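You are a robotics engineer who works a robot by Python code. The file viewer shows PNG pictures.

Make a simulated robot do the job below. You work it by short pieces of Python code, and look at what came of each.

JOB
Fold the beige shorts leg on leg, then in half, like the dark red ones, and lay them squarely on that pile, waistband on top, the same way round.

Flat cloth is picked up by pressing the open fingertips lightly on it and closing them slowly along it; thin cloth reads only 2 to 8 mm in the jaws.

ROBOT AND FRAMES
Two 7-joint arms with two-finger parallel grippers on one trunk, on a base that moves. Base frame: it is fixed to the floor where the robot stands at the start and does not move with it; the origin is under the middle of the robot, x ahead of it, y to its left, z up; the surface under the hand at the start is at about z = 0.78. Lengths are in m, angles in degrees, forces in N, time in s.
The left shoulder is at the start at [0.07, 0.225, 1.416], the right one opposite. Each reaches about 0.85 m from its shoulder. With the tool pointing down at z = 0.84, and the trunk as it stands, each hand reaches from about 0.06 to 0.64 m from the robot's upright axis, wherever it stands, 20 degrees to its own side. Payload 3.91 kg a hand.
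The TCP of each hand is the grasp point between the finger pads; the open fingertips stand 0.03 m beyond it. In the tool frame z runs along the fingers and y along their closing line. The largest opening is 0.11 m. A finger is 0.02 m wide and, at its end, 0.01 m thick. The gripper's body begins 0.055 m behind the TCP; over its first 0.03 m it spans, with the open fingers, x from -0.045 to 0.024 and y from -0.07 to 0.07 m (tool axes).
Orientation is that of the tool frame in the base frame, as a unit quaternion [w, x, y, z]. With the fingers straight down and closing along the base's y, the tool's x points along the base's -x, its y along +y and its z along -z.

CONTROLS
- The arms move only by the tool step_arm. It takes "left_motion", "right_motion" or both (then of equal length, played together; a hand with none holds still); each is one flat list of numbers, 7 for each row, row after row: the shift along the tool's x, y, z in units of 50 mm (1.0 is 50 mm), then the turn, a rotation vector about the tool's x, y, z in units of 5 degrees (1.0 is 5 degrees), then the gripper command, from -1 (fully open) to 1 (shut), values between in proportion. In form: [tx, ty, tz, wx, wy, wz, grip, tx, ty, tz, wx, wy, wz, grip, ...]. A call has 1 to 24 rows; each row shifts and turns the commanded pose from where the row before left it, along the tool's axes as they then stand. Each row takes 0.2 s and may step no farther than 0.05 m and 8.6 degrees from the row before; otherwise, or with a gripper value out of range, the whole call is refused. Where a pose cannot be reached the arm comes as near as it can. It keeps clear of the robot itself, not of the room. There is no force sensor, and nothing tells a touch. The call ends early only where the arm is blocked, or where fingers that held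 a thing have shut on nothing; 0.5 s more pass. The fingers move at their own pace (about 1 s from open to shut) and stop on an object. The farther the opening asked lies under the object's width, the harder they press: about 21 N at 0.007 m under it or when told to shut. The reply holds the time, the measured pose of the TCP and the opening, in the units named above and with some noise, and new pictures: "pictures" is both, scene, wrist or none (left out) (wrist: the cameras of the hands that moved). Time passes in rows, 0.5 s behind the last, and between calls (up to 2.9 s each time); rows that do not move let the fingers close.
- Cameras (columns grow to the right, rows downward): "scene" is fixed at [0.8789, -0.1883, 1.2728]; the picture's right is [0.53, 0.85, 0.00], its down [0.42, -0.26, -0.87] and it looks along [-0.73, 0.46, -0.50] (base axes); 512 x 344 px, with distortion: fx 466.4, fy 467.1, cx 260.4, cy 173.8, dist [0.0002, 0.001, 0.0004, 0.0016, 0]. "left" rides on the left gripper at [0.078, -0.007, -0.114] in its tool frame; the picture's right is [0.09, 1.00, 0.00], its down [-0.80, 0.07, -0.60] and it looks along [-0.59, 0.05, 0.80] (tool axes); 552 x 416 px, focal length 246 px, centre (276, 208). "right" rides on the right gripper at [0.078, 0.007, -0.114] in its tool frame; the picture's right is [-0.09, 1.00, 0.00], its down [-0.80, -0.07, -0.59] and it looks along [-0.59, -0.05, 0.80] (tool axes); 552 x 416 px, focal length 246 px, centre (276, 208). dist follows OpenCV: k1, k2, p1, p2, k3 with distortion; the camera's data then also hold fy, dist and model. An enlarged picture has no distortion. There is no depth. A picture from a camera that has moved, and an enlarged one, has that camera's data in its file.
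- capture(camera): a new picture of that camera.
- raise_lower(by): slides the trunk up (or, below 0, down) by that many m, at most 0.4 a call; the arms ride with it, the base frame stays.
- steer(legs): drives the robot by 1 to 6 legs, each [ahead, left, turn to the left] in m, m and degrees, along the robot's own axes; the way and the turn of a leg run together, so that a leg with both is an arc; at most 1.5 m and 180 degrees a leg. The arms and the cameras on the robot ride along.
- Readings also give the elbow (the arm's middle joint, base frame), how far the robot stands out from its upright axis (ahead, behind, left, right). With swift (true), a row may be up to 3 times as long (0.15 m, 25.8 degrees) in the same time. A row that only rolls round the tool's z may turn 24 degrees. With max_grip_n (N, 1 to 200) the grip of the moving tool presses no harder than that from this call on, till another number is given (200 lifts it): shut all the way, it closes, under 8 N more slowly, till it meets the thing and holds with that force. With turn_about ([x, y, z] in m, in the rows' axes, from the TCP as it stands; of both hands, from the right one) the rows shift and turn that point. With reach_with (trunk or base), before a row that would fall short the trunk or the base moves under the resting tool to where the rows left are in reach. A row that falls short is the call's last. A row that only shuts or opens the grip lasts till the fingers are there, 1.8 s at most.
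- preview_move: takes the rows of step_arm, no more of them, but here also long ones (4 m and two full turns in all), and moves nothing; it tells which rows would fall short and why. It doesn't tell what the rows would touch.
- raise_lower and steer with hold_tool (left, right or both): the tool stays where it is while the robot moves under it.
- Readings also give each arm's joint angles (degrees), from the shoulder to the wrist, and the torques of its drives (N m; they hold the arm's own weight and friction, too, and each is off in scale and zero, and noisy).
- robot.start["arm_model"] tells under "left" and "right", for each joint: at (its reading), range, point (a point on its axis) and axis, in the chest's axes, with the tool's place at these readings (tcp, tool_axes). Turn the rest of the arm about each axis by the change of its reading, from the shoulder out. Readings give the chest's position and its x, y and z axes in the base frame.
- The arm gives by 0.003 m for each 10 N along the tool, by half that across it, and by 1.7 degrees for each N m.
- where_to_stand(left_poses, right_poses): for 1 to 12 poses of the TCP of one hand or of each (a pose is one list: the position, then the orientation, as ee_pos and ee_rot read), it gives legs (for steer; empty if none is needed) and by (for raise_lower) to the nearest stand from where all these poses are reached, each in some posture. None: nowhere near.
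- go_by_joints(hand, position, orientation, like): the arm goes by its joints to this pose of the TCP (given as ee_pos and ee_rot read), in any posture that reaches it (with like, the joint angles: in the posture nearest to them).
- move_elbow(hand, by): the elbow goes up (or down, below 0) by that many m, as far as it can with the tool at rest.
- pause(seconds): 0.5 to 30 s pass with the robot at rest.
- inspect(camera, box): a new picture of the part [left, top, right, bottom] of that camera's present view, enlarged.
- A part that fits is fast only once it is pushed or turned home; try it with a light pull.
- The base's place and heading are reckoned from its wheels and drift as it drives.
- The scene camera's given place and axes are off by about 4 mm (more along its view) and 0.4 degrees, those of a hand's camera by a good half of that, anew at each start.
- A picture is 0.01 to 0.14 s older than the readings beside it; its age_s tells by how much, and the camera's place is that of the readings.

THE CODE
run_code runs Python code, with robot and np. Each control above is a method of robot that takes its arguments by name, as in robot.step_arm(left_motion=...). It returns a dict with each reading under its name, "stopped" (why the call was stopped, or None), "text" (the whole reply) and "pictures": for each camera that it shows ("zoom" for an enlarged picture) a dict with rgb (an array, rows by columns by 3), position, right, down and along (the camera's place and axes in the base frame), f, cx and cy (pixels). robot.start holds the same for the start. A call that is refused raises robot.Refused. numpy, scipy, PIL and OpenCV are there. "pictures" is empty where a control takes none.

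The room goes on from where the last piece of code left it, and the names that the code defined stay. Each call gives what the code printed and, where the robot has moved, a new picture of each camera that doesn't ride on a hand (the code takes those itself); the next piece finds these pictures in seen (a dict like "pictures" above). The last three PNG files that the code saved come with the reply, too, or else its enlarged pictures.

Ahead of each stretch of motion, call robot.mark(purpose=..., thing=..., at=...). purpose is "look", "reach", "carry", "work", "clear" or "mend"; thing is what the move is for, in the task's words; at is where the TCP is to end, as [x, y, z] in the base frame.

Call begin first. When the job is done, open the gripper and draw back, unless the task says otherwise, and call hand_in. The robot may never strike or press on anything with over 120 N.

Request:
begin()

```text
The code runs in /workdir/runs/start0.
time: 0.0
left_ee_pos: [0.3727, 0.3516, 1.0278]
left_ee_rot: [-0.001, -0.001, 1.0, -0.001]
left_finger_gap: 0.11
left_joint angles: [71.7, 76.5, -94.5, 112.0, -70.6, -12.2, 123.7]
left_joint torques: [10.04, 3.67, 7.43, 1.47, 0.13, -0.01, 0.01]
left_elbow: [0.154, 0.512, 1.386]
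right_ee_pos: [0.3726, -0.0443, 1.0328]
right_ee_rot: [-0.001, 0.001, 1.0, -0.001]
right_finger_gap: 0.11
right_joint angles: [-2.4, 1.9, -31.2, 113.2, 1.0, -110.2, 30.4]
right_joint torques: [6.71, -3.95, 0.19, 6.68, 0.09, -0.02, 0.11]
right_elbow: [0.075, -0.224, 1.115]
trunk travel left (down, up): [-0.911, 0.029]
robot x, y, heading: [0.002, -0.0019, -0.0]
stands out: [0.44, 0.26, 0.58, 0.29]
chest position: [0.0039, 0.0024, 1.4188]
chest axes: [[1.0, 0.0, -0.0027], [0.0, 1.0, -0.0017], [0.0027, 0.0017, 1.0]]
at 0 s; pictures: scene
```

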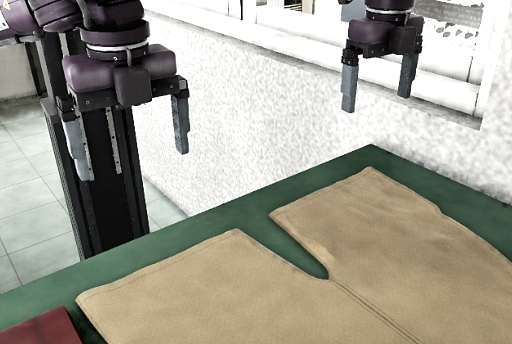

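```python
from PIL import Image
import cv2
def save(p,name,scale=1):
    im=Image.fromarray(p['rgb'].astype(np.uint8))
    if scale!=1: im=im.resize((int(im.width*scale),int(im.height*scale)),Image.LANCZOS)
    im.save(name)
P={}
for c in ['left','right','scene']:
    r=robot.capture(camera=c)
    P[c]=r['pictures'][c]
    print(c,{k:v for k,v in P[c].items() if k!='rgb'})
    save(P[c],c+'.png',2)
print(robot.start.keys())
print(robot.start['arm_model'])
```

```text
left {'position': array([0.2958, 0.3444, 1.1413]), 'right': array([-0.0893,  0.996 , -0.0013]), 'down': array([0.801 , 0.0726, 0.5942]), 'along': array([ 0.5919,  0.0521, -0.8044]), 'f': 246.2, 'cx': 276.0, 'cy': 208.0, 'age_s': 0.069}
right {'position': array([ 0.2949, -0.0367,  1.1467]), 'right': array([ 0.0895,  0.996 , -0.0021]), 'down': array([ 0.8018, -0.0708,  0.5934]), 'along': array([ 0.5909, -0.0548, -0.8049]), 'f': 246.2, 'cx': 276.0, 'cy': 208.0, 'age_s': 0.081}
scene {'position': array([ 0.8789, -0.1883,  1.2728]), 'right': array([0.5332, 0.846 , 0.    ]), 'down': array([ 0.4197, -0.2645, -0.8683]), 'along': array([-0.7345,  0.463 , -0.4961]), 'f': 466.4, 'cx': 260.4, 'cy': 173.8, 'fy': 467.1, 'dist': array([0.0002, 0.001 , 0.0004, 0.0016, 0.    ]), 'model': 'radial', 'age_s': 0.096}
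dict_keys(['stopped', 'text', 'time', 'left_ee_pos', 'left_ee_rot', 'left_finger_gap', 'left_joint angles', 'left_joint torques', 'left_elbow', 'right_ee_pos', 'right_ee_rot', 'right_finger_gap', 'right_joint angles', 'right_joint torques', 'right_elbow', 'trunk travel left (down, up)', 'robot x, y, heading', 'stands out', 'chest position', 'chest axes', 'pictures', 'arm_model'])
{'left': {'at': [71.7, 76.48, -94.51, 112.0, -70.59, -12.2, 123.66], 'range': [[-66.0, 170.0], [-23.0, 147.0], [-147.0, 147.0], [2.0, 144.0], [-84.0, 84.0], [-115.0, 115.0], [-172.0, 172.0]], 'point': [[0.0661, 0.1526, -0.0024], [0.0661, 0.2226, -0.0023], [0.0861, 0.3101, -0.0087], [0.1507, 0.5097, -0.0311], [0.3747, 0.3608, -0.1273], [0.3663, 0.3477, -0.2007], [0.3665, 0.3479, -0.2557]], 'axis': [[0.0, -1.0, -0.0017], [0.3114, -0.0016, 0.9503], [-0.2221, -0.9724, 0.0711], [-0.3831, 0.0199, -0.9235], [-0.5418, -0.8146, 0.2072], [-0.8329, 0.5534, -0.0024], [-0.0043, -0.0022, 1.0]], 'slides': [False, False, False, False, False, False, False], 'tcp': [0.3671, 0.3481, -0.3907], 'tool_axes': [[-1.0, -0.001, -0.0043], [-0.001, 1.0, 0.0022], [0.0043, 0.0022, -1.0]]}, 'right': {'at': [-2.37, 1.88, -31.22, 113.2, 1.0, -110.19, 30.45], 'range': [[-66.0, 170.0], [-23.0, 147.0], [-147.0, 147.0], [2.0, 144.0], [-84.0, 84.0], [-115.0, 115.0], [-172.0, 172.0]], 'point': [[0.0661, -0.1574, -0.0029], [0.0661, -0.2274, -0.003], [0.0626, -0.2302, -0.0929], [0.0716, -0.2263, -0.3036], [0.3056, -0.0836, -0.2231], [0.3663, -0.0481, -0.197], [0.3665, -0.048, -0.252]], 'axis': [[0.0, -1.0, -0.0017], [-0.9993, -0.0001, 0.0386], [-0.0386, -0.0311, -0.9988], [0.5191, -0.8547, 0.0065], [0.3009, 0.1756, -0.9374], [0.5051, -0.8631, 0.0004], [0.0032, 0.0013, -1.0]], 'slides': [False, False, False, False, False, False, False],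 'tcp': [0.3669, -0.0478, -0.387], 'tool_axes': [[-1.0, 0.0019, -0.0032], [0.0019, 1.0, 0.0013], [0.0032, 0.0013, -1.0]]}}
at 0 s; pictures: left.png, right.png, scene.png
```

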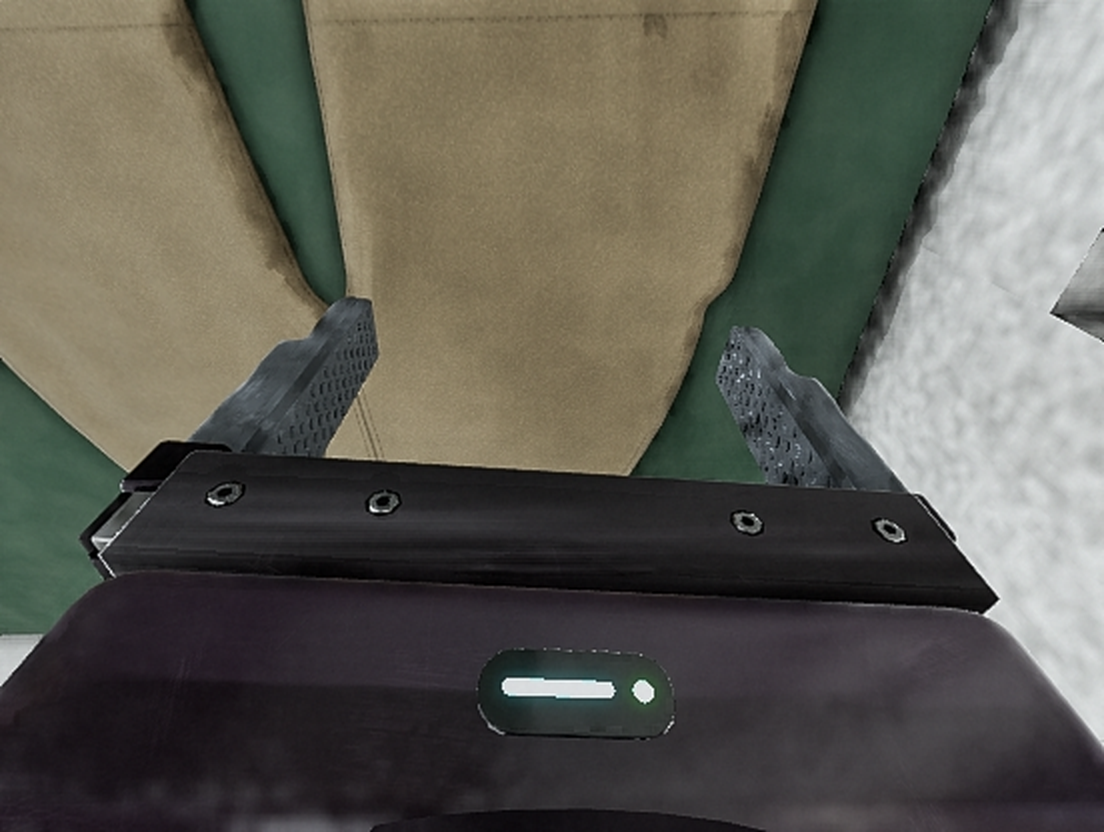

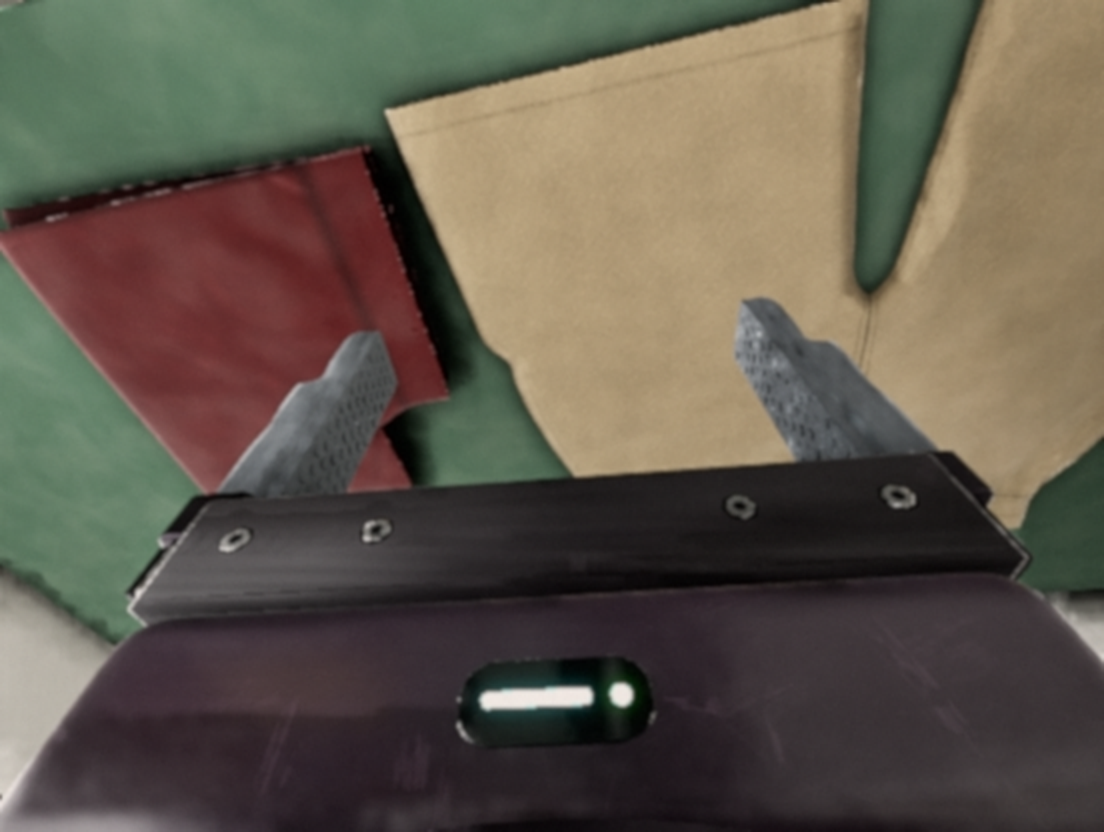

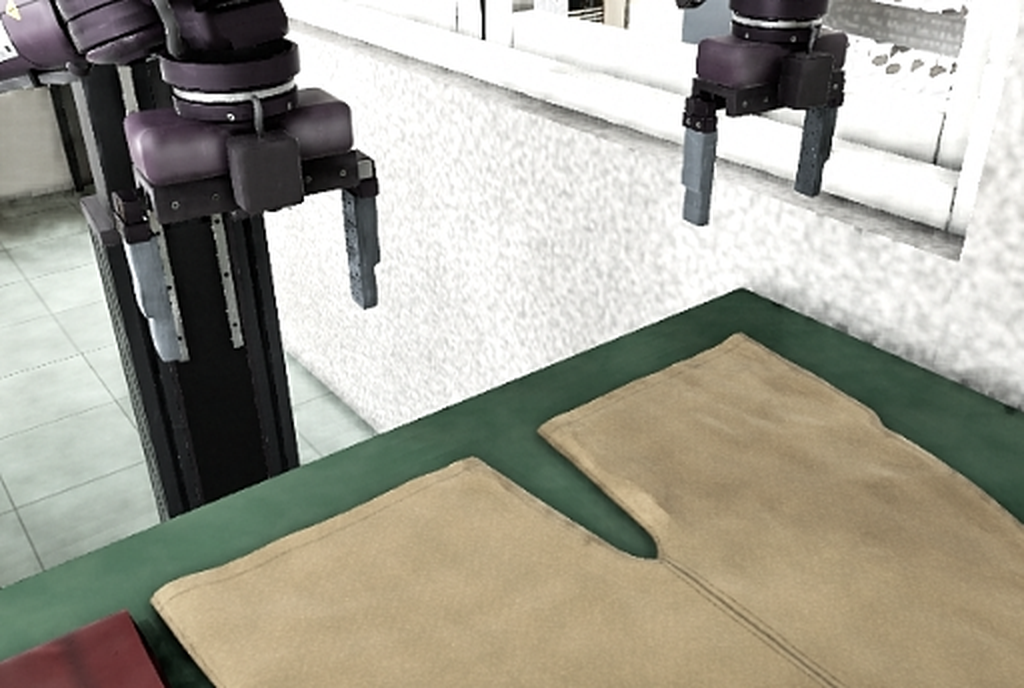

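```python
def proj(p,X):
    X=np.asarray(X,float); d=X-p['position']
    x=d@p['right']; y=d@p['down']; z=d@p['along']
    u=x/z; v=y/z
    if 'dist' in p:
        k1,k2,p1,p2,k3=p['dist']; r2=u*u+v*v
        s=1+k1*r2+k2*r2*r2
        u,v=u*s+2*p1*u*v+p2*(r2+2*u*u), v*s+p1*(r2+2*v*v)+2*p2*u*v
    return np.stack([p['cx']+p['f']*u,p['cy']+p.get('fy',p['f'])*v],-1),z
def ray(p,u,v):
    a=(u-p['cx'])/p['f']; b=(v-p['cy'])/p.get('fy',p['f'])
    d=p['along']+a*p['right']+b*p['down']
    return d/np.linalg.norm(d)
def back(p,u,v,z=0.78):
    d=ray(p,u,v); t=(z-p['position'][2])/d[2]
    return p['position']+t*d
def tri(obs):
    A=np.zeros((3,3));b=np.zeros(3)
    for p,u,v in obs:
        d=ray(p,u,v);M=np.eye(3)-np.outer(d,d);A+=M;b+=M@p['position']
    X=np.linalg.solve(A,b)
    return X,[np.round(proj(p,X)[0]-[u,v],1) for p,u,v in obs]
def ortho(p,z=0.78,xr=(0.15,0.95),yr=(-0.6,0.7),res=0.001,grid=True):
    xs=np.arange(xr[1],xr[0],-res); ys=np.arange(yr[1],yr[0],-res)
    X,Y=np.meshgrid(xs,ys,indexing='ij')
    uv,zz=proj(p,np.stack([X,Y,np.full_like(X,z)],-1))
    uv[zz<=0.01]=-10
    im=cv2.remap(p['rgb'].astype(np.uint8),uv[...,0].astype(np.float32),uv[...,1].astype(np.float32),cv2.INTER_CUBIC)
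    if grid: im=addgrid(im,xr,yr,res)
    return im
def addgrid(im,xr,yr,res,step=0.05):
    im=im.copy(); ov=im.copy()
    for x in np.arange(np.ceil(xr[0]/step)*step,xr[1],step):
        r=int(round((xr[1]-x)/res)); cv2.line(ov,(0,r),(im.shape[1],r),(255,255,255),1)
        cv2.putText(im,'%.2f'%x,(2,r-2),0,0.4,(255,255,0),1);cv2.putText(ov,'%.2f'%x,(2,r-2),0,0.4,(255,255,0),1)
    for y in np.arange(np.ceil(yr[0]/step)*step,yr[1],step):
        c=int(round((yr[1]-y)/res)); cv2.line(ov,(c,0),(c,im.shape[0]),(255,255,255),1)
        cv2.putText(im,'%.2f'%y,(c+2,12),0,0.4,(255,255,0),1);cv2.putText(ov,'%.2f'%y,(c+2,12),0,0.4,(255,255,0),1)
    return cv2.addWeighted(im,0.75,ov,0.25,0)
for c in P: Image.fromarray(ortho(P[c])).save('o_'+c+'.png')
print(tri([(P['scene'],657/2,558/2),(P['right'],869/2,292/2)]))
print(tri([(P['scene'],152/2,599/2),(P['right'],387/2,110/2)]))
print(tri([(P['scene'],127/2,612/2),(P['right'],366/2,149/2)]))
```

```text
(array([0.46970157, 0.19781661, 0.77058129]), [array([ 1.4, -1.1]), array([-1.9, -0.4])])
(array([ 0.31410255, -0.14746363,  0.77658185]), [array([ 1.9, -0. ]), array([-1.7, -0.3])])
(array([ 0.33285296, -0.16494504,  0.78913312]), [array([3.1, 0. ]), array([-2.9, -0.5])])
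at 0 s; pictures: o_left.png, o_right.png, o_scene.png
```

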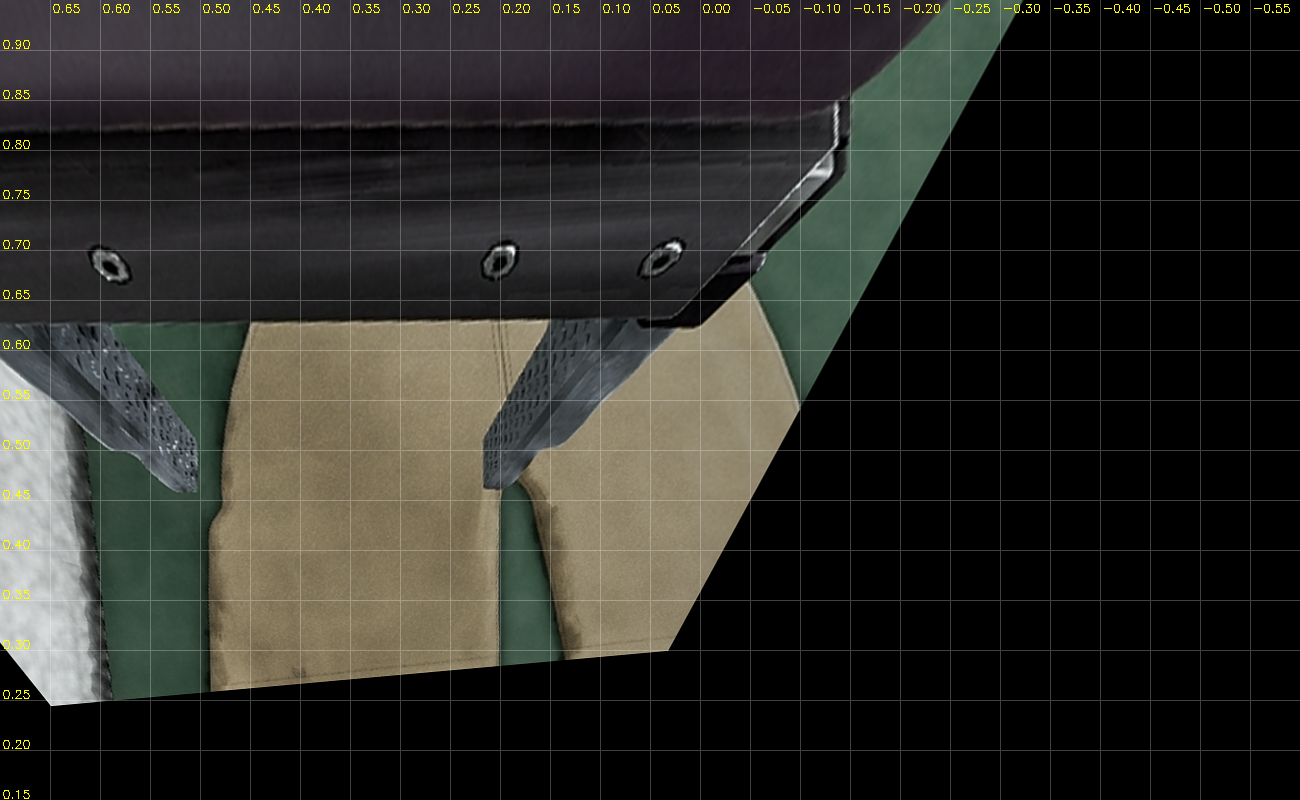

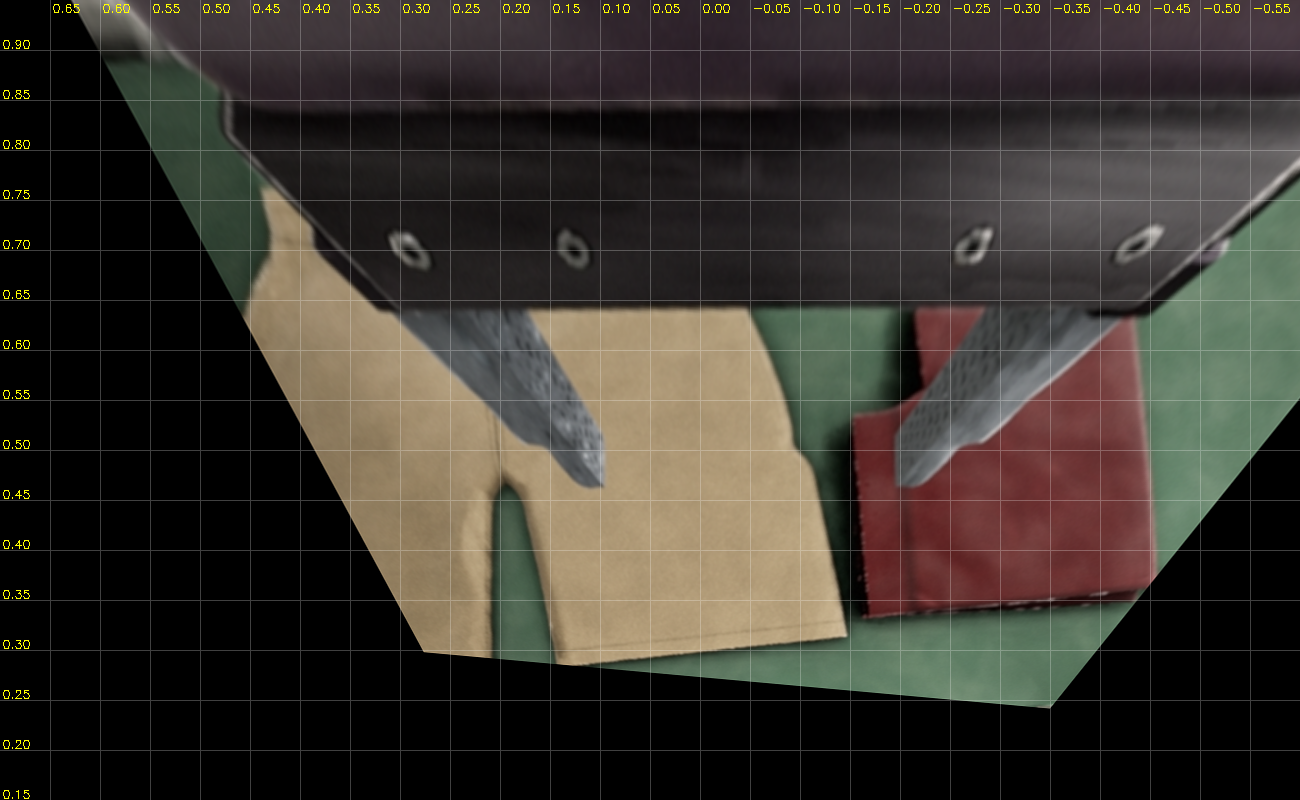

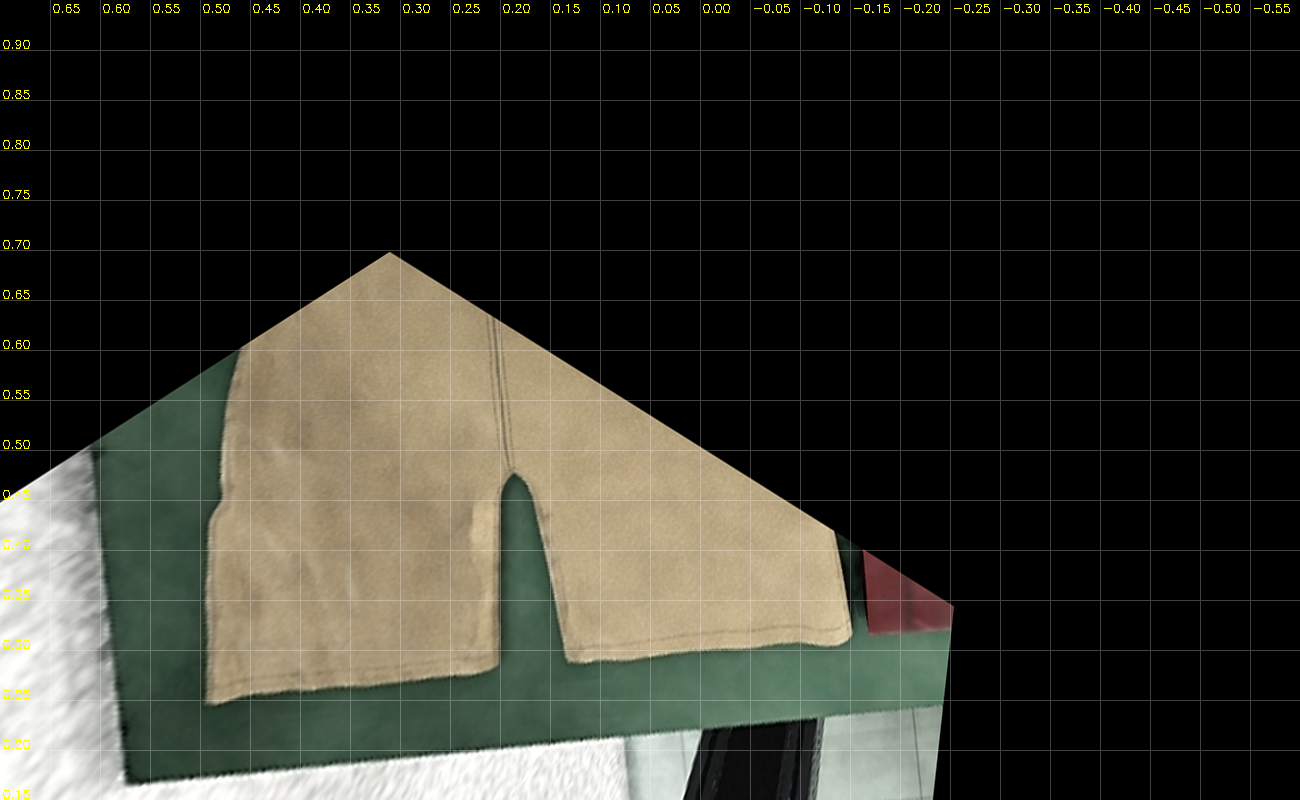

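```python
Z={}
for n,c,b in [('a','right',[0,50,260,260]),('b','right',[130,130,270,260]),('c','scene',[0,260,130,344])]:
    r=robot.inspect(camera=c,box=b); Z[n]=r['pictures']['zoom']; print(Z[n]['rgb'].shape, Z[n]['f'])
    im=Z[n]['rgb'].astype(float)/255
    Image.fromarray((255*im**0.7).astype(np.uint8)).resize((im.shape[1]*3//2,im.shape[0]*3//2),Image.LANCZOS).save('z'+n+'.png')
```

```text
(416, 552, 3) 487.6
(416, 552, 3) 787.7
(346, 512, 3) 1829.4
at 0 s; pictures: za.png, zb.png, zc.png
```

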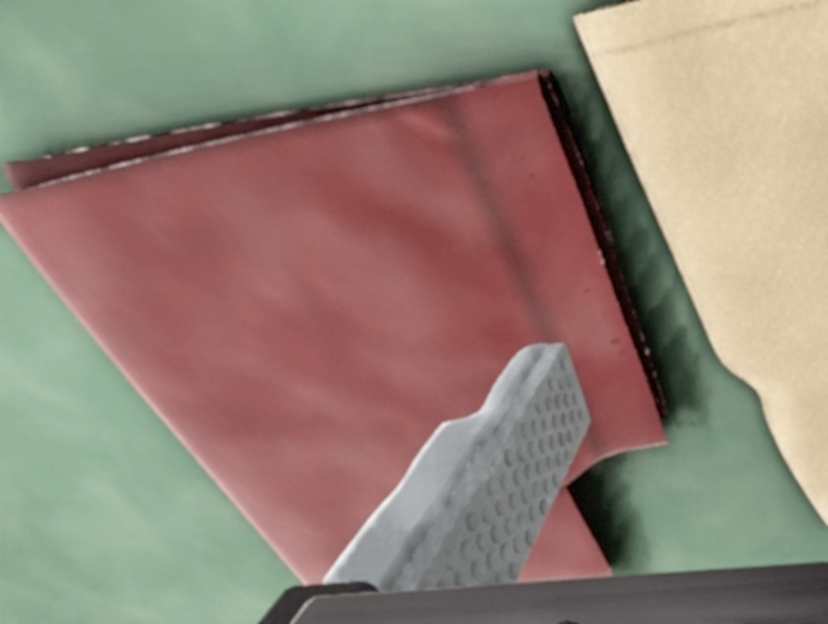

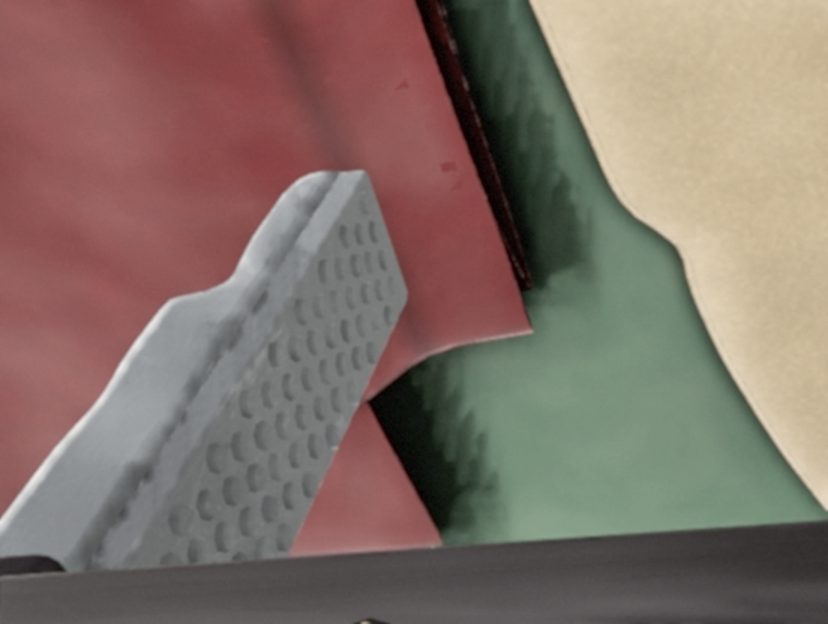

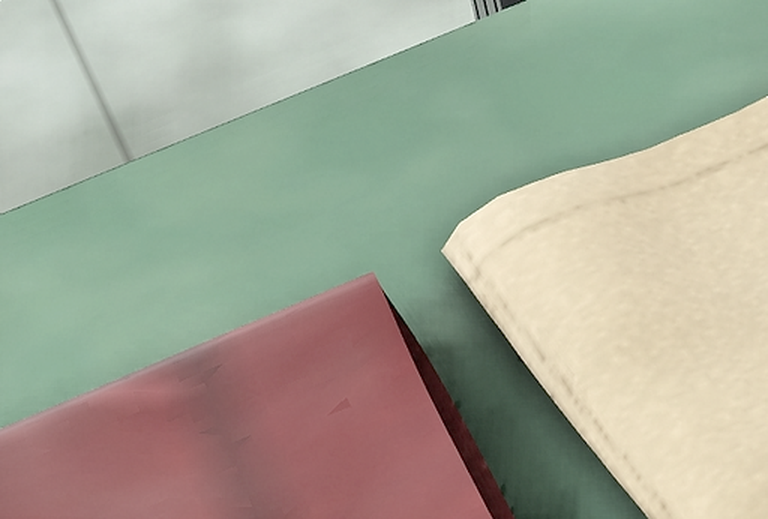

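```python
def zoom(c,b,name,g=0.8,s=1.5):
    r=robot.inspect(camera=c,box=b); z=r['pictures']['zoom']
    im=z['rgb'].astype(float)/255
    Image.fromarray((255*im**g).astype(np.uint8)).resize((int(im.shape[1]*s),int(im.shape[0]*s)),Image.LANCZOS).save(name+'.png')
    return z
Z['d']=zoom('scene',[220,190,350,290],'zd',1.0,2)
Z['e']=zoom('scene',[340,150,470,240],'ze',1.0,2)
Z['f']=zoom('right',[170,20,270,95],'zf',1.0,2)
```

```text
at 0 s; pictures: zd.png, ze.png, zf.png
```

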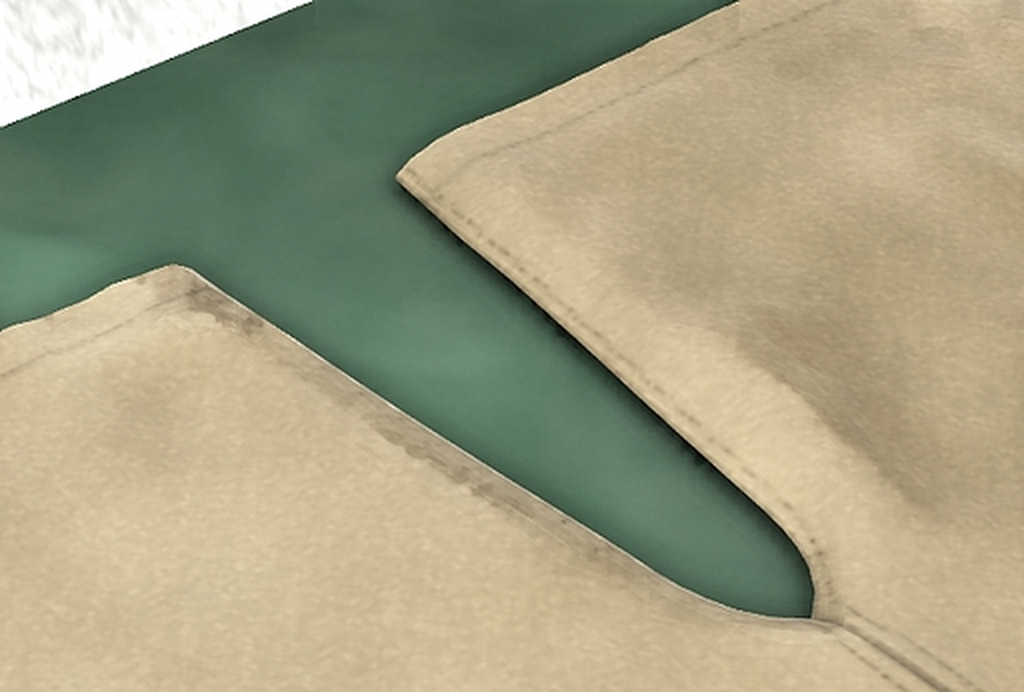

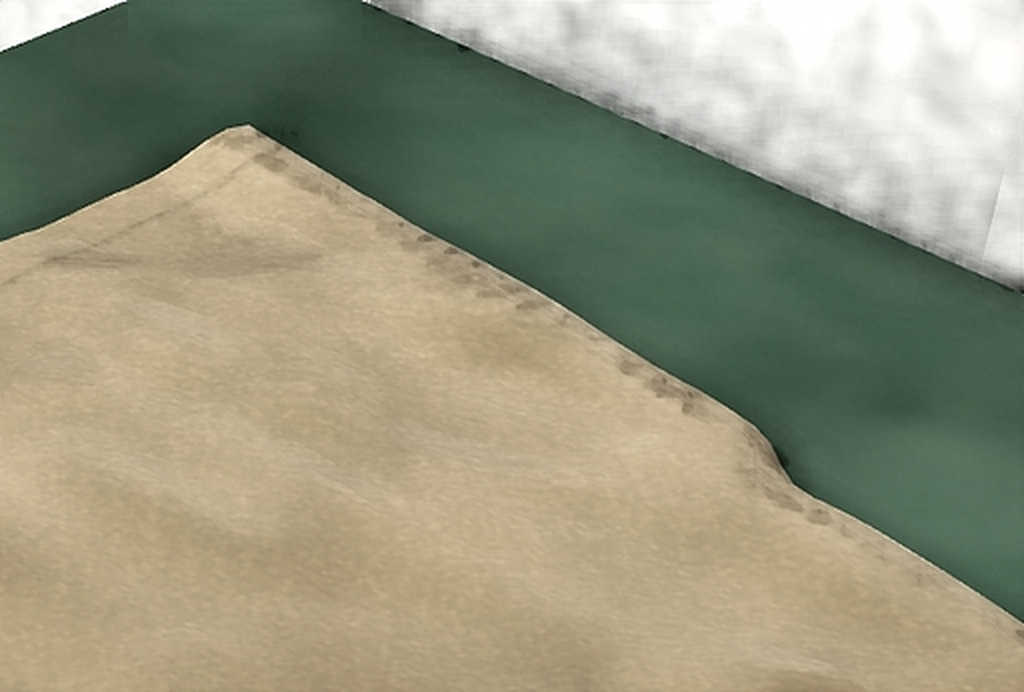

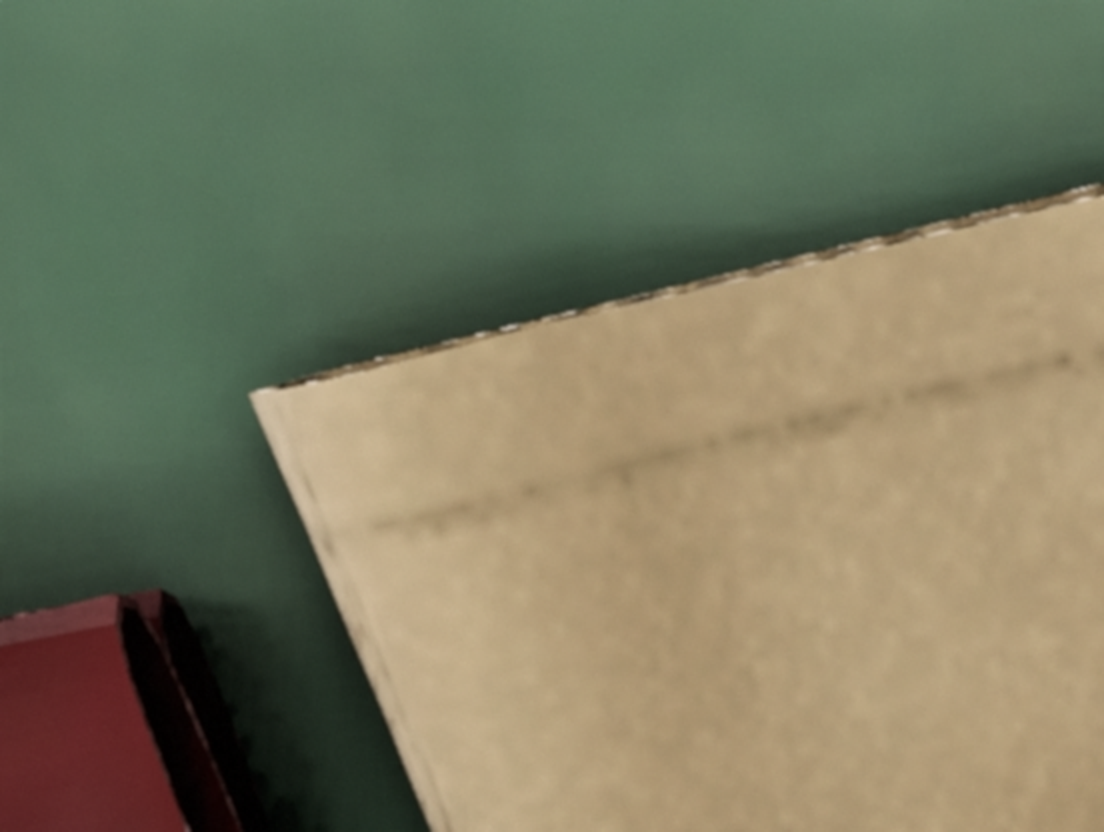

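```python
from scipy.spatial.transform import Rotation as Rot, Slerp
from scipy.optimize import least_squares
AM=robot.start['arm_model']
def q2R(q): return Rot.from_quat([q[1],q[2],q[3],q[0]]).as_matrix()
def R2q(R):
    x,y,z,w=Rot.from_matrix(R).as_quat(); return [float(w),float(x),float(y),float(z)]
R0=np.diag([-1.,1,-1])
def Rz(a): return Rot.from_euler('z',a,degrees=True).as_matrix()
def Ry(a): return Rot.from_euler('y',a,degrees=True).as_matrix()
def Rx(a): return Rot.from_euler('x',a,degrees=True).as_matrix()
def ori(yaw=0,pitch=0,roll=0):
    # pitch>0: fingers point ahead; roll>0: fingers point to the left (before yaw)
    return Rz(yaw)@Rx(roll)@Ry(-pitch)@R0
def fk(h,q):
    m=AM[h]; R=np.eye(3); t=np.zeros(3); pts=[]
    for i in range(7):
        p=np.array(m['point'][i]); a=np.array(m['axis'][i]); a=a/np.linalg.norm(a)
        pts.append(R@p+t)
        Ri=Rot.from_rotvec(a*np.radians(q[i]-m['at'][i])).as_matrix()
        t=R@(p-Ri@p)+t; R=R@Ri
    return R@np.array(m['tcp'])+t, R@np.array(m['tool_axes']).T, np.array(pts)
for h in AM:
    p,R,pts=fk(h,AM[h]['at']); print(h,np.round(np.linalg.norm(np.diff(np.vstack([pts,p]),axis=0),axis=1),3))
    p,R,pts=fk(h,np.zeros(7)); print(np.round(pts,3),p.round(3),R.round(2))
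def pose(p,R): return [float(v) for v in p]+R2q(R)
for pit in [0,25,40]:
  for nm,L,Rr in [('L far',[pose([0.774,0.01,0.81],ori(5,pit)),pose([0.734,0.418,0.81],ori(5,pit))],[pose([0.336,-0.138,0.81],ori(5)),pose([0.276,0.479,0.81],ori(5))]),
                ('R far',[pose([0.336,-0.138,0.81],ori(5)),pose([0.276,0.479,0.81],ori(5))],[pose([0.774,0.01,0.81],ori(5,pit)),pose([0.734,0.418,0.81],ori(5,pit))])]:
    r=robot.where_to_stand(left_poses=L,right_poses=Rr); print(pit,nm,r['text'])
```

```text
left [0.07  0.09  0.211 0.286 0.075 0.055 0.135]
[[ 0.066  0.153 -0.002]
 [ 0.066  0.223 -0.002]
 [ 0.066  0.223 -0.092]
 [ 0.087  0.223 -0.302]
 [ 0.068  0.224 -0.587]
 [ 0.068  0.224 -0.662]
 [ 0.068  0.224 -0.717]] [ 0.068  0.224 -0.852] [[-1.  0.  0.]
 [ 0.  1.  0.]
 [-0.  0. -1.]]
right [0.07  0.09  0.211 0.286 0.075 0.055 0.135]
[[ 0.066 -0.157 -0.003]
 [ 0.066 -0.227 -0.003]
 [ 0.066 -0.227 -0.093]
 [ 0.087 -0.227 -0.303]
 [ 0.068 -0.226 -0.588]
 [ 0.068 -0.226 -0.663]
 [ 0.068 -0.226 -0.718]] [ 0.068 -0.226 -0.853] [[-1. -0.  0.]
 [-0.  1.  0.]
 [-0.  0. -1.]]
0 L far legs: None
by: None
0 R far legs: None
by: None
25 L far legs: None
by: None
25 R far legs: None
by: None
40 L far legs: None
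by: None
40 R far legs: None
by: None
at 0 s; pictures: scene
```

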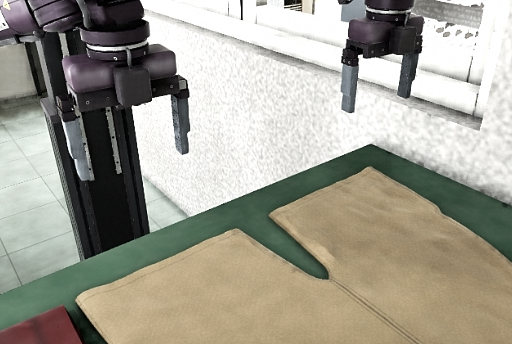

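```python
for p,R in [([0.774,0.01,0.81],ori(5,0)),([0.774,0.01,0.81],ori(5,30)),([0.774,0.01,0.81],ori(5,45)),([0.734,0.418,0.81],ori(5,0)),([0.734,0.418,0.81],ori(5,30)),([0.9,0.2,0.81],ori(5,0)),([1.1,0.2,0.81],ori(5,0)),([0.336,-0.138,0.81],ori(5)),([0.276,0.479,0.81],ori(5)),([0.276,0.479,0.81],ori(5,0,35))]:
    a=robot.where_to_stand(left_poses=[pose(p,R)]); b=robot.where_to_stand(right_poses=[pose(p,R)])
    print(p,np.round(R[:,2],2),'L',a['legs'],a['by'],'| R',b['legs'],b['by'])
```

```text
[0.774, 0.01, 0.81] [ 0.  0. -1.] L [[0.225, -0.15, 0.0]] -0.2 | R [[0.225, 0.15, 0.0]] -0.2
[0.774, 0.01, 0.81] [ 0.5   0.04 -0.87] L [[0.15, 0.0, 0.0]] -0.3 | R [[0.15, 0.15, 0.0]] -0.2
[0.774, 0.01, 0.81] [ 0.7   0.06 -0.71] L [[0.15, -0.075, 0.0]] -0.2 | R [[0.15, 0.075, 0.0]] -0.2
[0.734, 0.418, 0.81] [ 0.  0. -1.] L [[0.225, 0.0, 0.0]] -0.2 | R [[0.15, 0.225, 0.0], [0.0, 0.0, 30.0]] -0.4
[0.734, 0.418, 0.81] [ 0.5   0.04 -0.87] L [[0.15, 0.0, 0.0]] -0.2 | R [[0.15, 0.225, 0.0], [0.0, 0.0, 30.0]] -0.2
[0.9, 0.2, 0.81] [ 0.  0. -1.] L [[0.225, -0.075, 0.0], [0.0, 0.0, -15.0]] -0.4 | R [[0.15, 0.075, 0.0], [0.0, 0.0, 60.0]] -0.4
[1.1, 0.2, 0.81] [ 0.  0. -1.] L None None | R None None
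[0.336, -0.138, 0.81] [ 0.  0. -1.] L [[0.075, -0.075, 0.0]] -0.1 | R [] 0.0
[0.276, 0.479, 0.81] [ 0.  0. -1.] L [] 0.0 | R [[0.0, 0.3, 0.0], [0.0, 0.0, 15.0]] -0.1
[0.276, 0.479, 0.81] [-0.05  0.57 -0.82] L [] 0.0 | R [[0.075, 0.225, 0.0]] -0.1
at 0 s; pictures: scene
```

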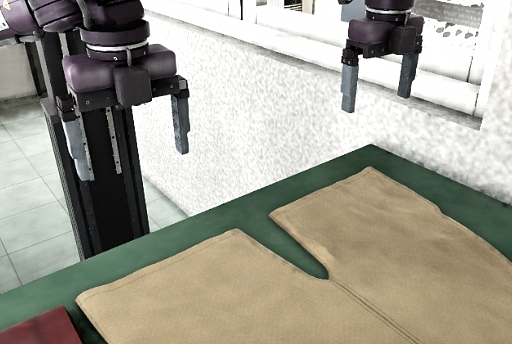

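```python
for p,R in [([0.0,-1.2,0.81],ori(-90,0)),([-0.3,-1.4,0.81],ori(-90,0)),([0.85,0.225,0.81],ori(0,0)),([0.95,0.225,0.81],ori(0,0)),([1.0,0.225,0.81],ori(0,0)),([0.95,-0.225,0.81],ori(0,0)),([0.9,-0.225,1.1],ori(0,0)),([1.0,-0.225,1.1],ori(0,0)),([1.1,0.0,1.3],ori(0,90)),([1.2,0.0,1.3],ori(0,90)),([0.3,1.0,1.0],ori(0,0))]:
    a=robot.where_to_stand(left_poses=[pose(p,R)]); b=robot.where_to_stand(right_poses=[pose(p,R)])
    print(p,np.round(R[:,2],2),'L',a['legs'],a['by'],'| R',b['legs'],b['by'])
```

```text
[0.0, -1.2, 0.81] [ 0.  0. -1.] L None None | R [[0.075, -0.525, 0.0]] -0.2
[-0.3, -1.4, 0.81] [ 0.  0. -1.] L None None | R None None
[0.85, 0.225, 0.81] [ 0.  0. -1.] L [[0.225, -0.075, 0.0], [0.0, 0.0, -15.0]] -0.3 | R [[0.15, 0.075, 0.0], [0.0, 0.0, 60.0]] -0.3
[0.95, 0.225, 0.81] [ 0.  0. -1.] L [[0.225, -0.075, 0.0], [0.0, 0.0, -15.0]] -0.4 | R [[0.15, 0.075, 0.0], [0.0, 0.0, 60.0]] -0.4
[1.0, 0.225, 0.81] [ 0.  0. -1.] L None None | R None None
[0.95, -0.225, 0.81] [ 0.  0. -1.] L [[0.225, -0.3, 0.0], [0.0, 0.0, -30.0]] -0.4 | R [[0.225, -0.15, 0.0], [0.0, 0.0, 30.0]] -0.4
[0.9, -0.225, 1.1] [ 0.  0. -1.] L [[0.225, -0.3, 0.0], [0.0, 0.0, -30.0]] 0.0 | R [[0.225, -0.15, 0.0], [0.0, 0.0, 30.0]] 0.0
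[1.0, -0.225, 1.1] [ 0.  0. -1.] L [[0.225, -0.3, 0.0], [0.0, 0.0, -30.0]] -0.1 | R [[0.225, -0.15, 0.0], [0.0, 0.0, 30.0]] -0.1
[1.1, 0.0, 1.3] [ 1.  0. -0.] L [[0.225, -0.3, 0.0], [0.0, 0.0, -30.0]] -0.1 | R [[0.15, 0.075, 0.0], [0.0, 0.0, 60.0]] -0.1
[1.2, 0.0, 1.3] [ 1.  0. -0.] L [[0.225, -0.3, 0.0], [0.0, 0.0, -30.0]] -0.1 | R None None
[0.3, 1.0, 1.0] [ 0.  0. -1.] L [[0.0, 0.3, 0.0]] -0.2 | R None None
at 0 s; pictures: scene
```

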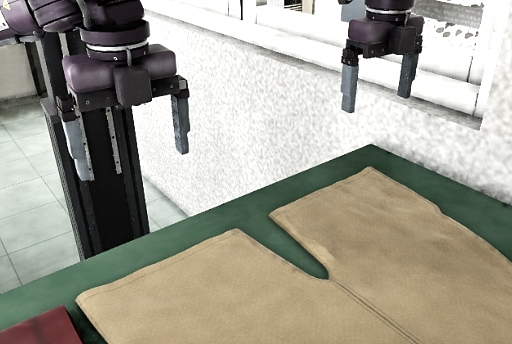

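```python
S=P['scene']
a=back(S,742/2,288/2); b=back(S,1020/2,408/2); print('table left edge',a,b)
print('front edge',back(S,0,588/2),back(S,300/2,467/2))
L=P['left']; print('left cam table edge',back(L,992/2,0),back(L,838/2,400/2))
Rr=P['right']; print('right edge/back',back(Rr,0,565/2),back(Rr,115/2,645/2),back(Rr,30/2,0),back(Rr,0,8/2),back(Rr,1060/2,590/2),back(L,0,634/2))
n=np.cross(b-a,[0,0,1]); n/=np.linalg.norm(n)
def wall(p,u,v,off=0.0):
    d=ray(p,u,v); t=((a-p['position'])@n-off)/(d@n); return p['position']+t*d
for uv in [(290,25),(690,190),(960,260),(990,10)]:
    print(uv,wall(S,uv[0]/2,uv[1]/2,0.01).round(3))
print('floor-wall line',back(S,290/2,352/2,0),back(S,375/2,430/2,0), n, (back(S,290/2,352/2,0)-a)@n,(back(S,375/2,430/2,0)-a)@n)
print('sill corner',tri([(S,960/2,260/2),(L,1052/2,315/2)]))
r=robot.preview_move(left_motion=[0,0,2,0,0,0,0]); print(r)
```

```text
table left edge [0.16902069 0.57263215 0.78      ] [0.50230718 0.61362257 0.78      ]
front edge [ 0.24593823 -0.24131134  0.78      ] [ 0.22375415 -0.00245573  0.78      ]
left cam table edge [0.25031443 0.58777052 0.78      ] [0.5210494  0.61971299 0.78      ]
right edge/back [ 0.72647054 -0.7387932   0.78      ] [ 0.91018651 -0.71272797  0.78      ] [ 0.24389558 -0.33221303  0.78      ] [ 0.24565654 -0.35196284  0.78      ] [0.88822928 0.54506898 0.78      ] [ 0.99624147 -0.34645694  0.78      ]
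(290, 25) [-0.97   0.443  0.914]
(690, 190) [0.066 0.57  0.872]
(960, 260) [0.407 0.612 0.898]
(990, 10) [0.379 0.608 1.125]
floor-wall line [-1.32081323  0.4540445   0.        ] [-0.85647993  0.49498052  0.        ] [ 0.1220688  -0.99252164  0.        ] -0.06416143922391056 -0.048110716773133194
sill corner (array([0.3903302 , 0.63759914, 0.88434289]), [array([-0.3,  0.7]), array([1.5, 1.2])])
{'stopped': None, 'text': 'every row is in reach', 'every row is in reach': '', 'pictures': {}}
at 0 s; pictures: scene
```

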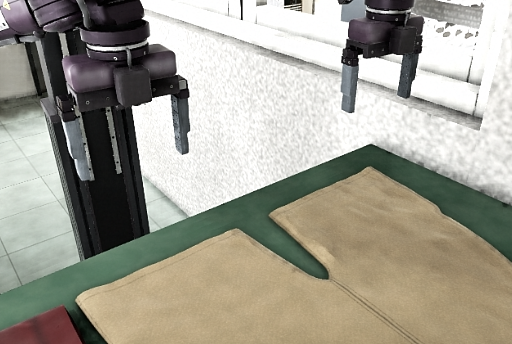

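```python
import time
def fkf(h):
    m=AM[h]; P_=np.array(m['point']); A_=np.array(m['axis']); A_/=np.linalg.norm(A_,axis=1)[:,None]; at=np.array(m['at']); tcp=np.array(m['tcp']); TA=np.array(m['tool_axes']).T
    U,_,Vt=np.linalg.svd(TA); TA=U@Vt
    K=[np.array([[0,-a[2],a[1]],[a[2],0,-a[0]],[-a[1],a[0],0]]) for a in A_]; K2=[k@k for k in K]
    def f(q):
        R=np.eye(3); t=np.zeros(3); pts=[];ax=[]
        for i in range(7):
            pts.append(R@P_[i]+t); ax.append(R@A_[i]); th=np.radians(q[i]-at[i])
            Ri=np.eye(3)+np.sin(th)*K[i]+(1-np.cos(th))*K2[i]
            t=R@(P_[i]-Ri@P_[i])+t; R=R@Ri
        return R@tcp+t,R@TA,np.array(pts),np.array(ax)
    return f
FK={h:fkf(h) for h in AM}
RNG={h:np.array(AM[h]['range']) for h in AM}
def ik(h,p,R,q0,w=0.3,it=80):
    q=np.array(q0,float); lo,hi=RNG[h].T; mid=(lo+hi)/2; half=(hi-lo)/2
    for k in range(it):
        pp,RR,pts,ax=FK[h](q)
        e=np.r_[p-pp,0.2*Rot.from_matrix(R@RR.T).as_rotvec()]
        J=np.vstack([np.cross(ax,pp-pts).T,0.2*ax.T])
        Ji=J.T@np.linalg.inv(J@J.T+1e-4*np.eye(6))
        s=(q-mid)/half
        g=-w*(s**3+2*s**9)*(k<it-10)
        dq=Ji@e+(np.eye(7)-Ji@J)@g
        m=np.abs(dq).max()
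        if m>0.2: dq*=0.2/m
        q=np.clip(q+np.degrees(dq),lo+1,hi-1)
    pp,RR,pts,ax=FK[h](q)
    return q,np.linalg.norm(p-pp)+0.2*np.linalg.norm(Rot.from_matrix(R@RR.T).as_rotvec()),pts
def toB(st,p,R):
    Rb=Rz(st[2]); return Rb.T@(np.array(p)-[st[0],st[1],st[3]]),Rb.T@R
def toW(st,pts): return pts@Rz(st[2]).T+[st[0],st[1],st[3]]
def segd(a,b,c,d):
    s=np.linspace(0,1,12)[:,None]; A=a+s*(b-a); B=c+s*(d-c)
    return np.linalg.norm(A[:,None]-B[None],axis=-1).min()
def caps(pts,p,R):
    return [(pts[1],pts[3],0.06),(pts[3],pts[4],0.055),(pts[4],pts[6],0.055),(p+R@[0,-0.04,-0.09],p+R@[0,0.04,-0.09],0.045),(p+R@[0.078,0,-0.114],p+R@[0.04,0,-0.114],0.03),(p,p+R@[0,0,-0.06],0.03)]
def clear(c1,c2): return min(segd(a,b,c,d)-r-s for a,b,r in c1 for c,d,s in c2)
def wallgap(c): return min(min(((x-a)@n+0.04-r) for x in (p1,p2)) for p1,p2,r in c)
QN={'left':[20,20,-20,90,0,-80,0],'right':[20,20,-20,90,0,-80,0]}
for h in AM: print(h,FK[h]([20,20,-20,90,0,-80,0])[0].round(2),FK[h]([20,20,-20,90,0,-80,0])[2][3].round(2))
def check(st,pl,Rl,pr,Rr_,q0=None,show=True):
    out={};cs={}
    for h,p,R in (('left',pl,Rl),('right',pr,Rr_)):
        pb,Rb=toB(st,p,R); q,e,pts=ik(h,pb,Rb,(q0 or QN)[h]); out[h]=q
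        W=toW(st,pts); cs[h]=caps(W,np.array(p),R)
        if show: print('  ',h,q.round(0),'err %.3f'%e,'elbow',W[3].round(2),'wall %.2f'%wallgap(cs[h]))
    if show: print('   gap %.3f'%clear(cs['left'],cs['right']))
    return out
for hd in (20,35,50):
    print('heading',hd)
    check((0.13,0.12,hd,1.22),[0.276,0.479,0.81],ori(0,0),[0.734,0.418,0.81],ori(10,30))
    check((0.16,-0.18,hd,1.22),[0.336,-0.138,0.81],ori(10,0,20),[0.774,0.01,0.81],ori(5,25,20))
```

```text
left [ 0.61  0.26 -0.36] [ 0.18  0.32 -0.26]
right [ 0.61 -0.27 -0.36] [ 0.18 -0.32 -0.26]
heading 20
   left [ -34.    7.    2.  133.   38. -101.  -55.] err 0.000 elbow [-0.04  0.34  0.96] wall 0.06
   right [ 54. -16. -50.  29. -12. -61.  70.] err 0.000 elbow [0.46 0.1  1.06] wall 0.18
   gap 0.255
   left [   6.   11.  -77.  114.    0. -114.   66.] err 0.059 elbow [0.16 0.1  0.92] wall 0.45
   right [ 34.   6. -31.  67. -32. -58.  82.] err 0.000 elbow [ 0.48 -0.33  0.98] wall 0.62
   gap 0.076
heading 35
   left [ -20.   11.  -12.  126.   26. -105.  -45.] err 0.000 elbow [-0.04  0.34  0.93] wall 0.06
   right [ 39.   5. -39.  60.  -3. -74.  62.] err 0.000 elbow [0.49 0.08 0.99] wall 0.18
   gap 0.258
   left [   9.    5.  -84.  108.   -2. -114.   59.] err 0.051 elbow [0.12 0.07 0.92] wall 0.47
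   right [ 17.  13. -10.  84. -31. -64.  78.] err 0.000 elbow [ 0.47 -0.32  0.94] wall 0.62
   gap 0.060
heading 50
   left [  -7.    9.  -26.  116.   18. -107.  -41.] err 0.000 elbow [-0.04  0.33  0.92] wall 0.06
   right [ 23.  15. -24.  78.  18. -79.  42.] err 0.000 elbow [0.49 0.08 0.96] wall 0.18
   gap 0.237
   left [  11.   -1.  -90.  103.   -5. -114.   53.] err 0.037 elbow [0.09 0.04 0.92] wall 0.50
   right [  2.  14.  13.  97. -36. -66.  77.] err 0.000 elbow [ 0.46 -0.3   0.93] wall 0.62
   gap 0.037
at 0 s; pictures: none, as the robot has not moved
```

```python
for hd,z,y1,D in ((30,1.30,0.15,0.33),(40,1.30,0.13,0.33),(40,1.34,0.15,0.33),(30,1.26,0.12,0.33)):
    print('heading',hd,z)
    s1=(0.15,y1,hd,z); s2=(0.15+D*0.1,y1-D,hd,z)
    q=check(s1,[0.276,0.479,0.81],ori(5,0),[0.734,0.418,0.81],ori(10,25))
    q=check(s1,[0.29,0.355,0.96],ori(5,0),[0.74,0.385,0.91],ori(10,25),q)
    q=check(s2,[0.336,-0.138,0.82],ori(10,10,15),[0.774,0.01,0.82],ori(5,25,25),q)
    q=check(s2,[0.52,0.19,0.81],ori(5,15),[0.55,-0.09,0.81],ori(5,15),q)
```

```text
heading 30 1.3
   left [-32.   4.  -9. 120.  33. -88. -48.] err 0.000 elbow [-0.04  0.32  1.03] wall 0.06
   right [ 40.   0. -44.  47. -12. -64.  71.] err 0.000 elbow [0.49 0.1  1.08] wall 0.18
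   gap 0.266
   left [ -16.   32.  -46.  143.   25. -113.    4.] err 0.014 elbow [-0.03  0.47  1.04] wall 0.05
   right [ 33.   6. -32.  72. -18. -81.  66.] err 0.000 elbow [0.49 0.06 1.06] wall 0.21
   gap 0.201
   left [  12.   16.  -92.  108.  -11. -103.   80.] err 0.000 elbow [0.15 0.13 1.01] wall 0.42
   right [ 19.  15. -25.  75. -23. -48.  80.] err 0.000 elbow [ 0.48 -0.35  1.03] wall 0.62
   gap 0.136
   left [  5.  11.  -9.  89. -55. -71.  40.] err 0.000 elbow [0.14 0.12 1.01] wall 0.36
   right [ -5.  23. -44. 109.  14. -84.  59.] err 0.000 elbow [ 0.4  -0.44  1.01] wall 0.66
   gap 0.112
heading 40 1.3
   left [-22.   6. -14. 114.  24. -91. -43.] err 0.000 elbow [-0.03  0.3   1.01] wall 0.06
   right [ 32.   8. -35.  57.  -5. -68.  65.] err 0.000 elbow [0.5  0.09 1.05] wall 0.18
   gap 0.266
   left [ -12.   22.  -43.  139.   17. -114.   -3.] err 0.011 elbow [-0.04  0.39  1.02] wall 0.14
   right [ 26.  11. -24.  80.  -6. -84.  57.] err 0.000 elbow [0.49 0.06 1.04] wall 0.21
   gap 0.201
   left [  14.   15.  -92.  108.  -15. -101.   75.] err 0.000 elbow [0.11 0.1  1.01] wall 0.44
   right [ 10.  18. -14.  82. -22. -50.  80.] err 0.000 elbow [ 0.49 -0.35  1.02] wall 0.62
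   gap 0.142
   left [ 18.  11. -23.  78. -57. -66.  43.] err 0.000 elbow [0.15 0.12 1.02] wall 0.36
   right [-10.  25. -39. 112.  22. -84.  57.] err 0.000 elbow [ 0.43 -0.44  1.02] wall 0.66
   gap 0.112
heading 40 1.34
   left [-23.   6.  -6. 108. -29. -84.   2.] err 0.000 elbow [-0.04  0.32  1.05] wall 0.06
   right [ 30.   9. -36.  53.  -4. -62.  65.] err 0.000 elbow [0.49 0.1  1.09] wall 0.18
   gap 0.266
   left [ -13.   24.  -49.  134.   19. -108.   -1.] err 0.000 elbow [-0.05  0.42  1.06] wall 0.11
   right [ 23.  14. -25.  79. -10. -79.  62.] err 0.000 elbow [0.49 0.06 1.07] wall 0.21
   gap 0.202
   left [ 15.  11. -97.  99. -14. -96.  79.] err 0.000 elbow [0.12 0.11 1.05] wall 0.43
   right [  8.  19. -15.  77. -19. -43.  78.] err 0.000 elbow [ 0.49 -0.34  1.06] wall 0.62
   gap 0.148
   left [ 24.  17. -41.  73. -51. -53.  53.] err 0.000 elbow [0.14 0.18 1.08] wall 0.36
   right [-14.  25. -36. 107.  17. -77.  60.] err 0.000 elbow [ 0.41 -0.43  1.06] wall 0.66
   gap 0.112
heading 30 1.26
   left [-29.   8.  -6. 124.  36. -96. -52.] err 0.000 elbow [-0.03  0.32  0.99] wall 0.06
   right [ 44.  -3. -43.  45. -15. -67.  74.] err 0.000 elbow [0.5  0.09 1.05] wall 0.18
   gap 0.266
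   left [ -18.   27.  -34.  143.   21. -114.   -2.] err 0.048 elbow [-0.03  0.42  0.99] wall 0.11
   right [ 38.   1. -31.  69. -16. -85.  65.] err 0.000 elbow [0.49 0.06 1.03] wall 0.21
   gap 0.204
   left [  11.   21.  -87.  118.  -10. -108.   75.] err 0.000 elbow [0.13 0.12 0.98] wall 0.42
   right [ 22.  12. -25.  76. -25. -54.  82.] err 0.000 elbow [ 0.49 -0.36  0.99] wall 0.62
   gap 0.138
   left [  3.  -4.   7.  96. -41. -84.   9.] err 0.000 elbow [0.17 0.02 0.96] wall 0.38
   right [  2.  21. -48. 110.  16. -92.  59.] err 0.000 elbow [ 0.42 -0.44  0.97] wall 0.66
   gap 0.112
at 0 s; pictures: none, as the robot has not moved
```

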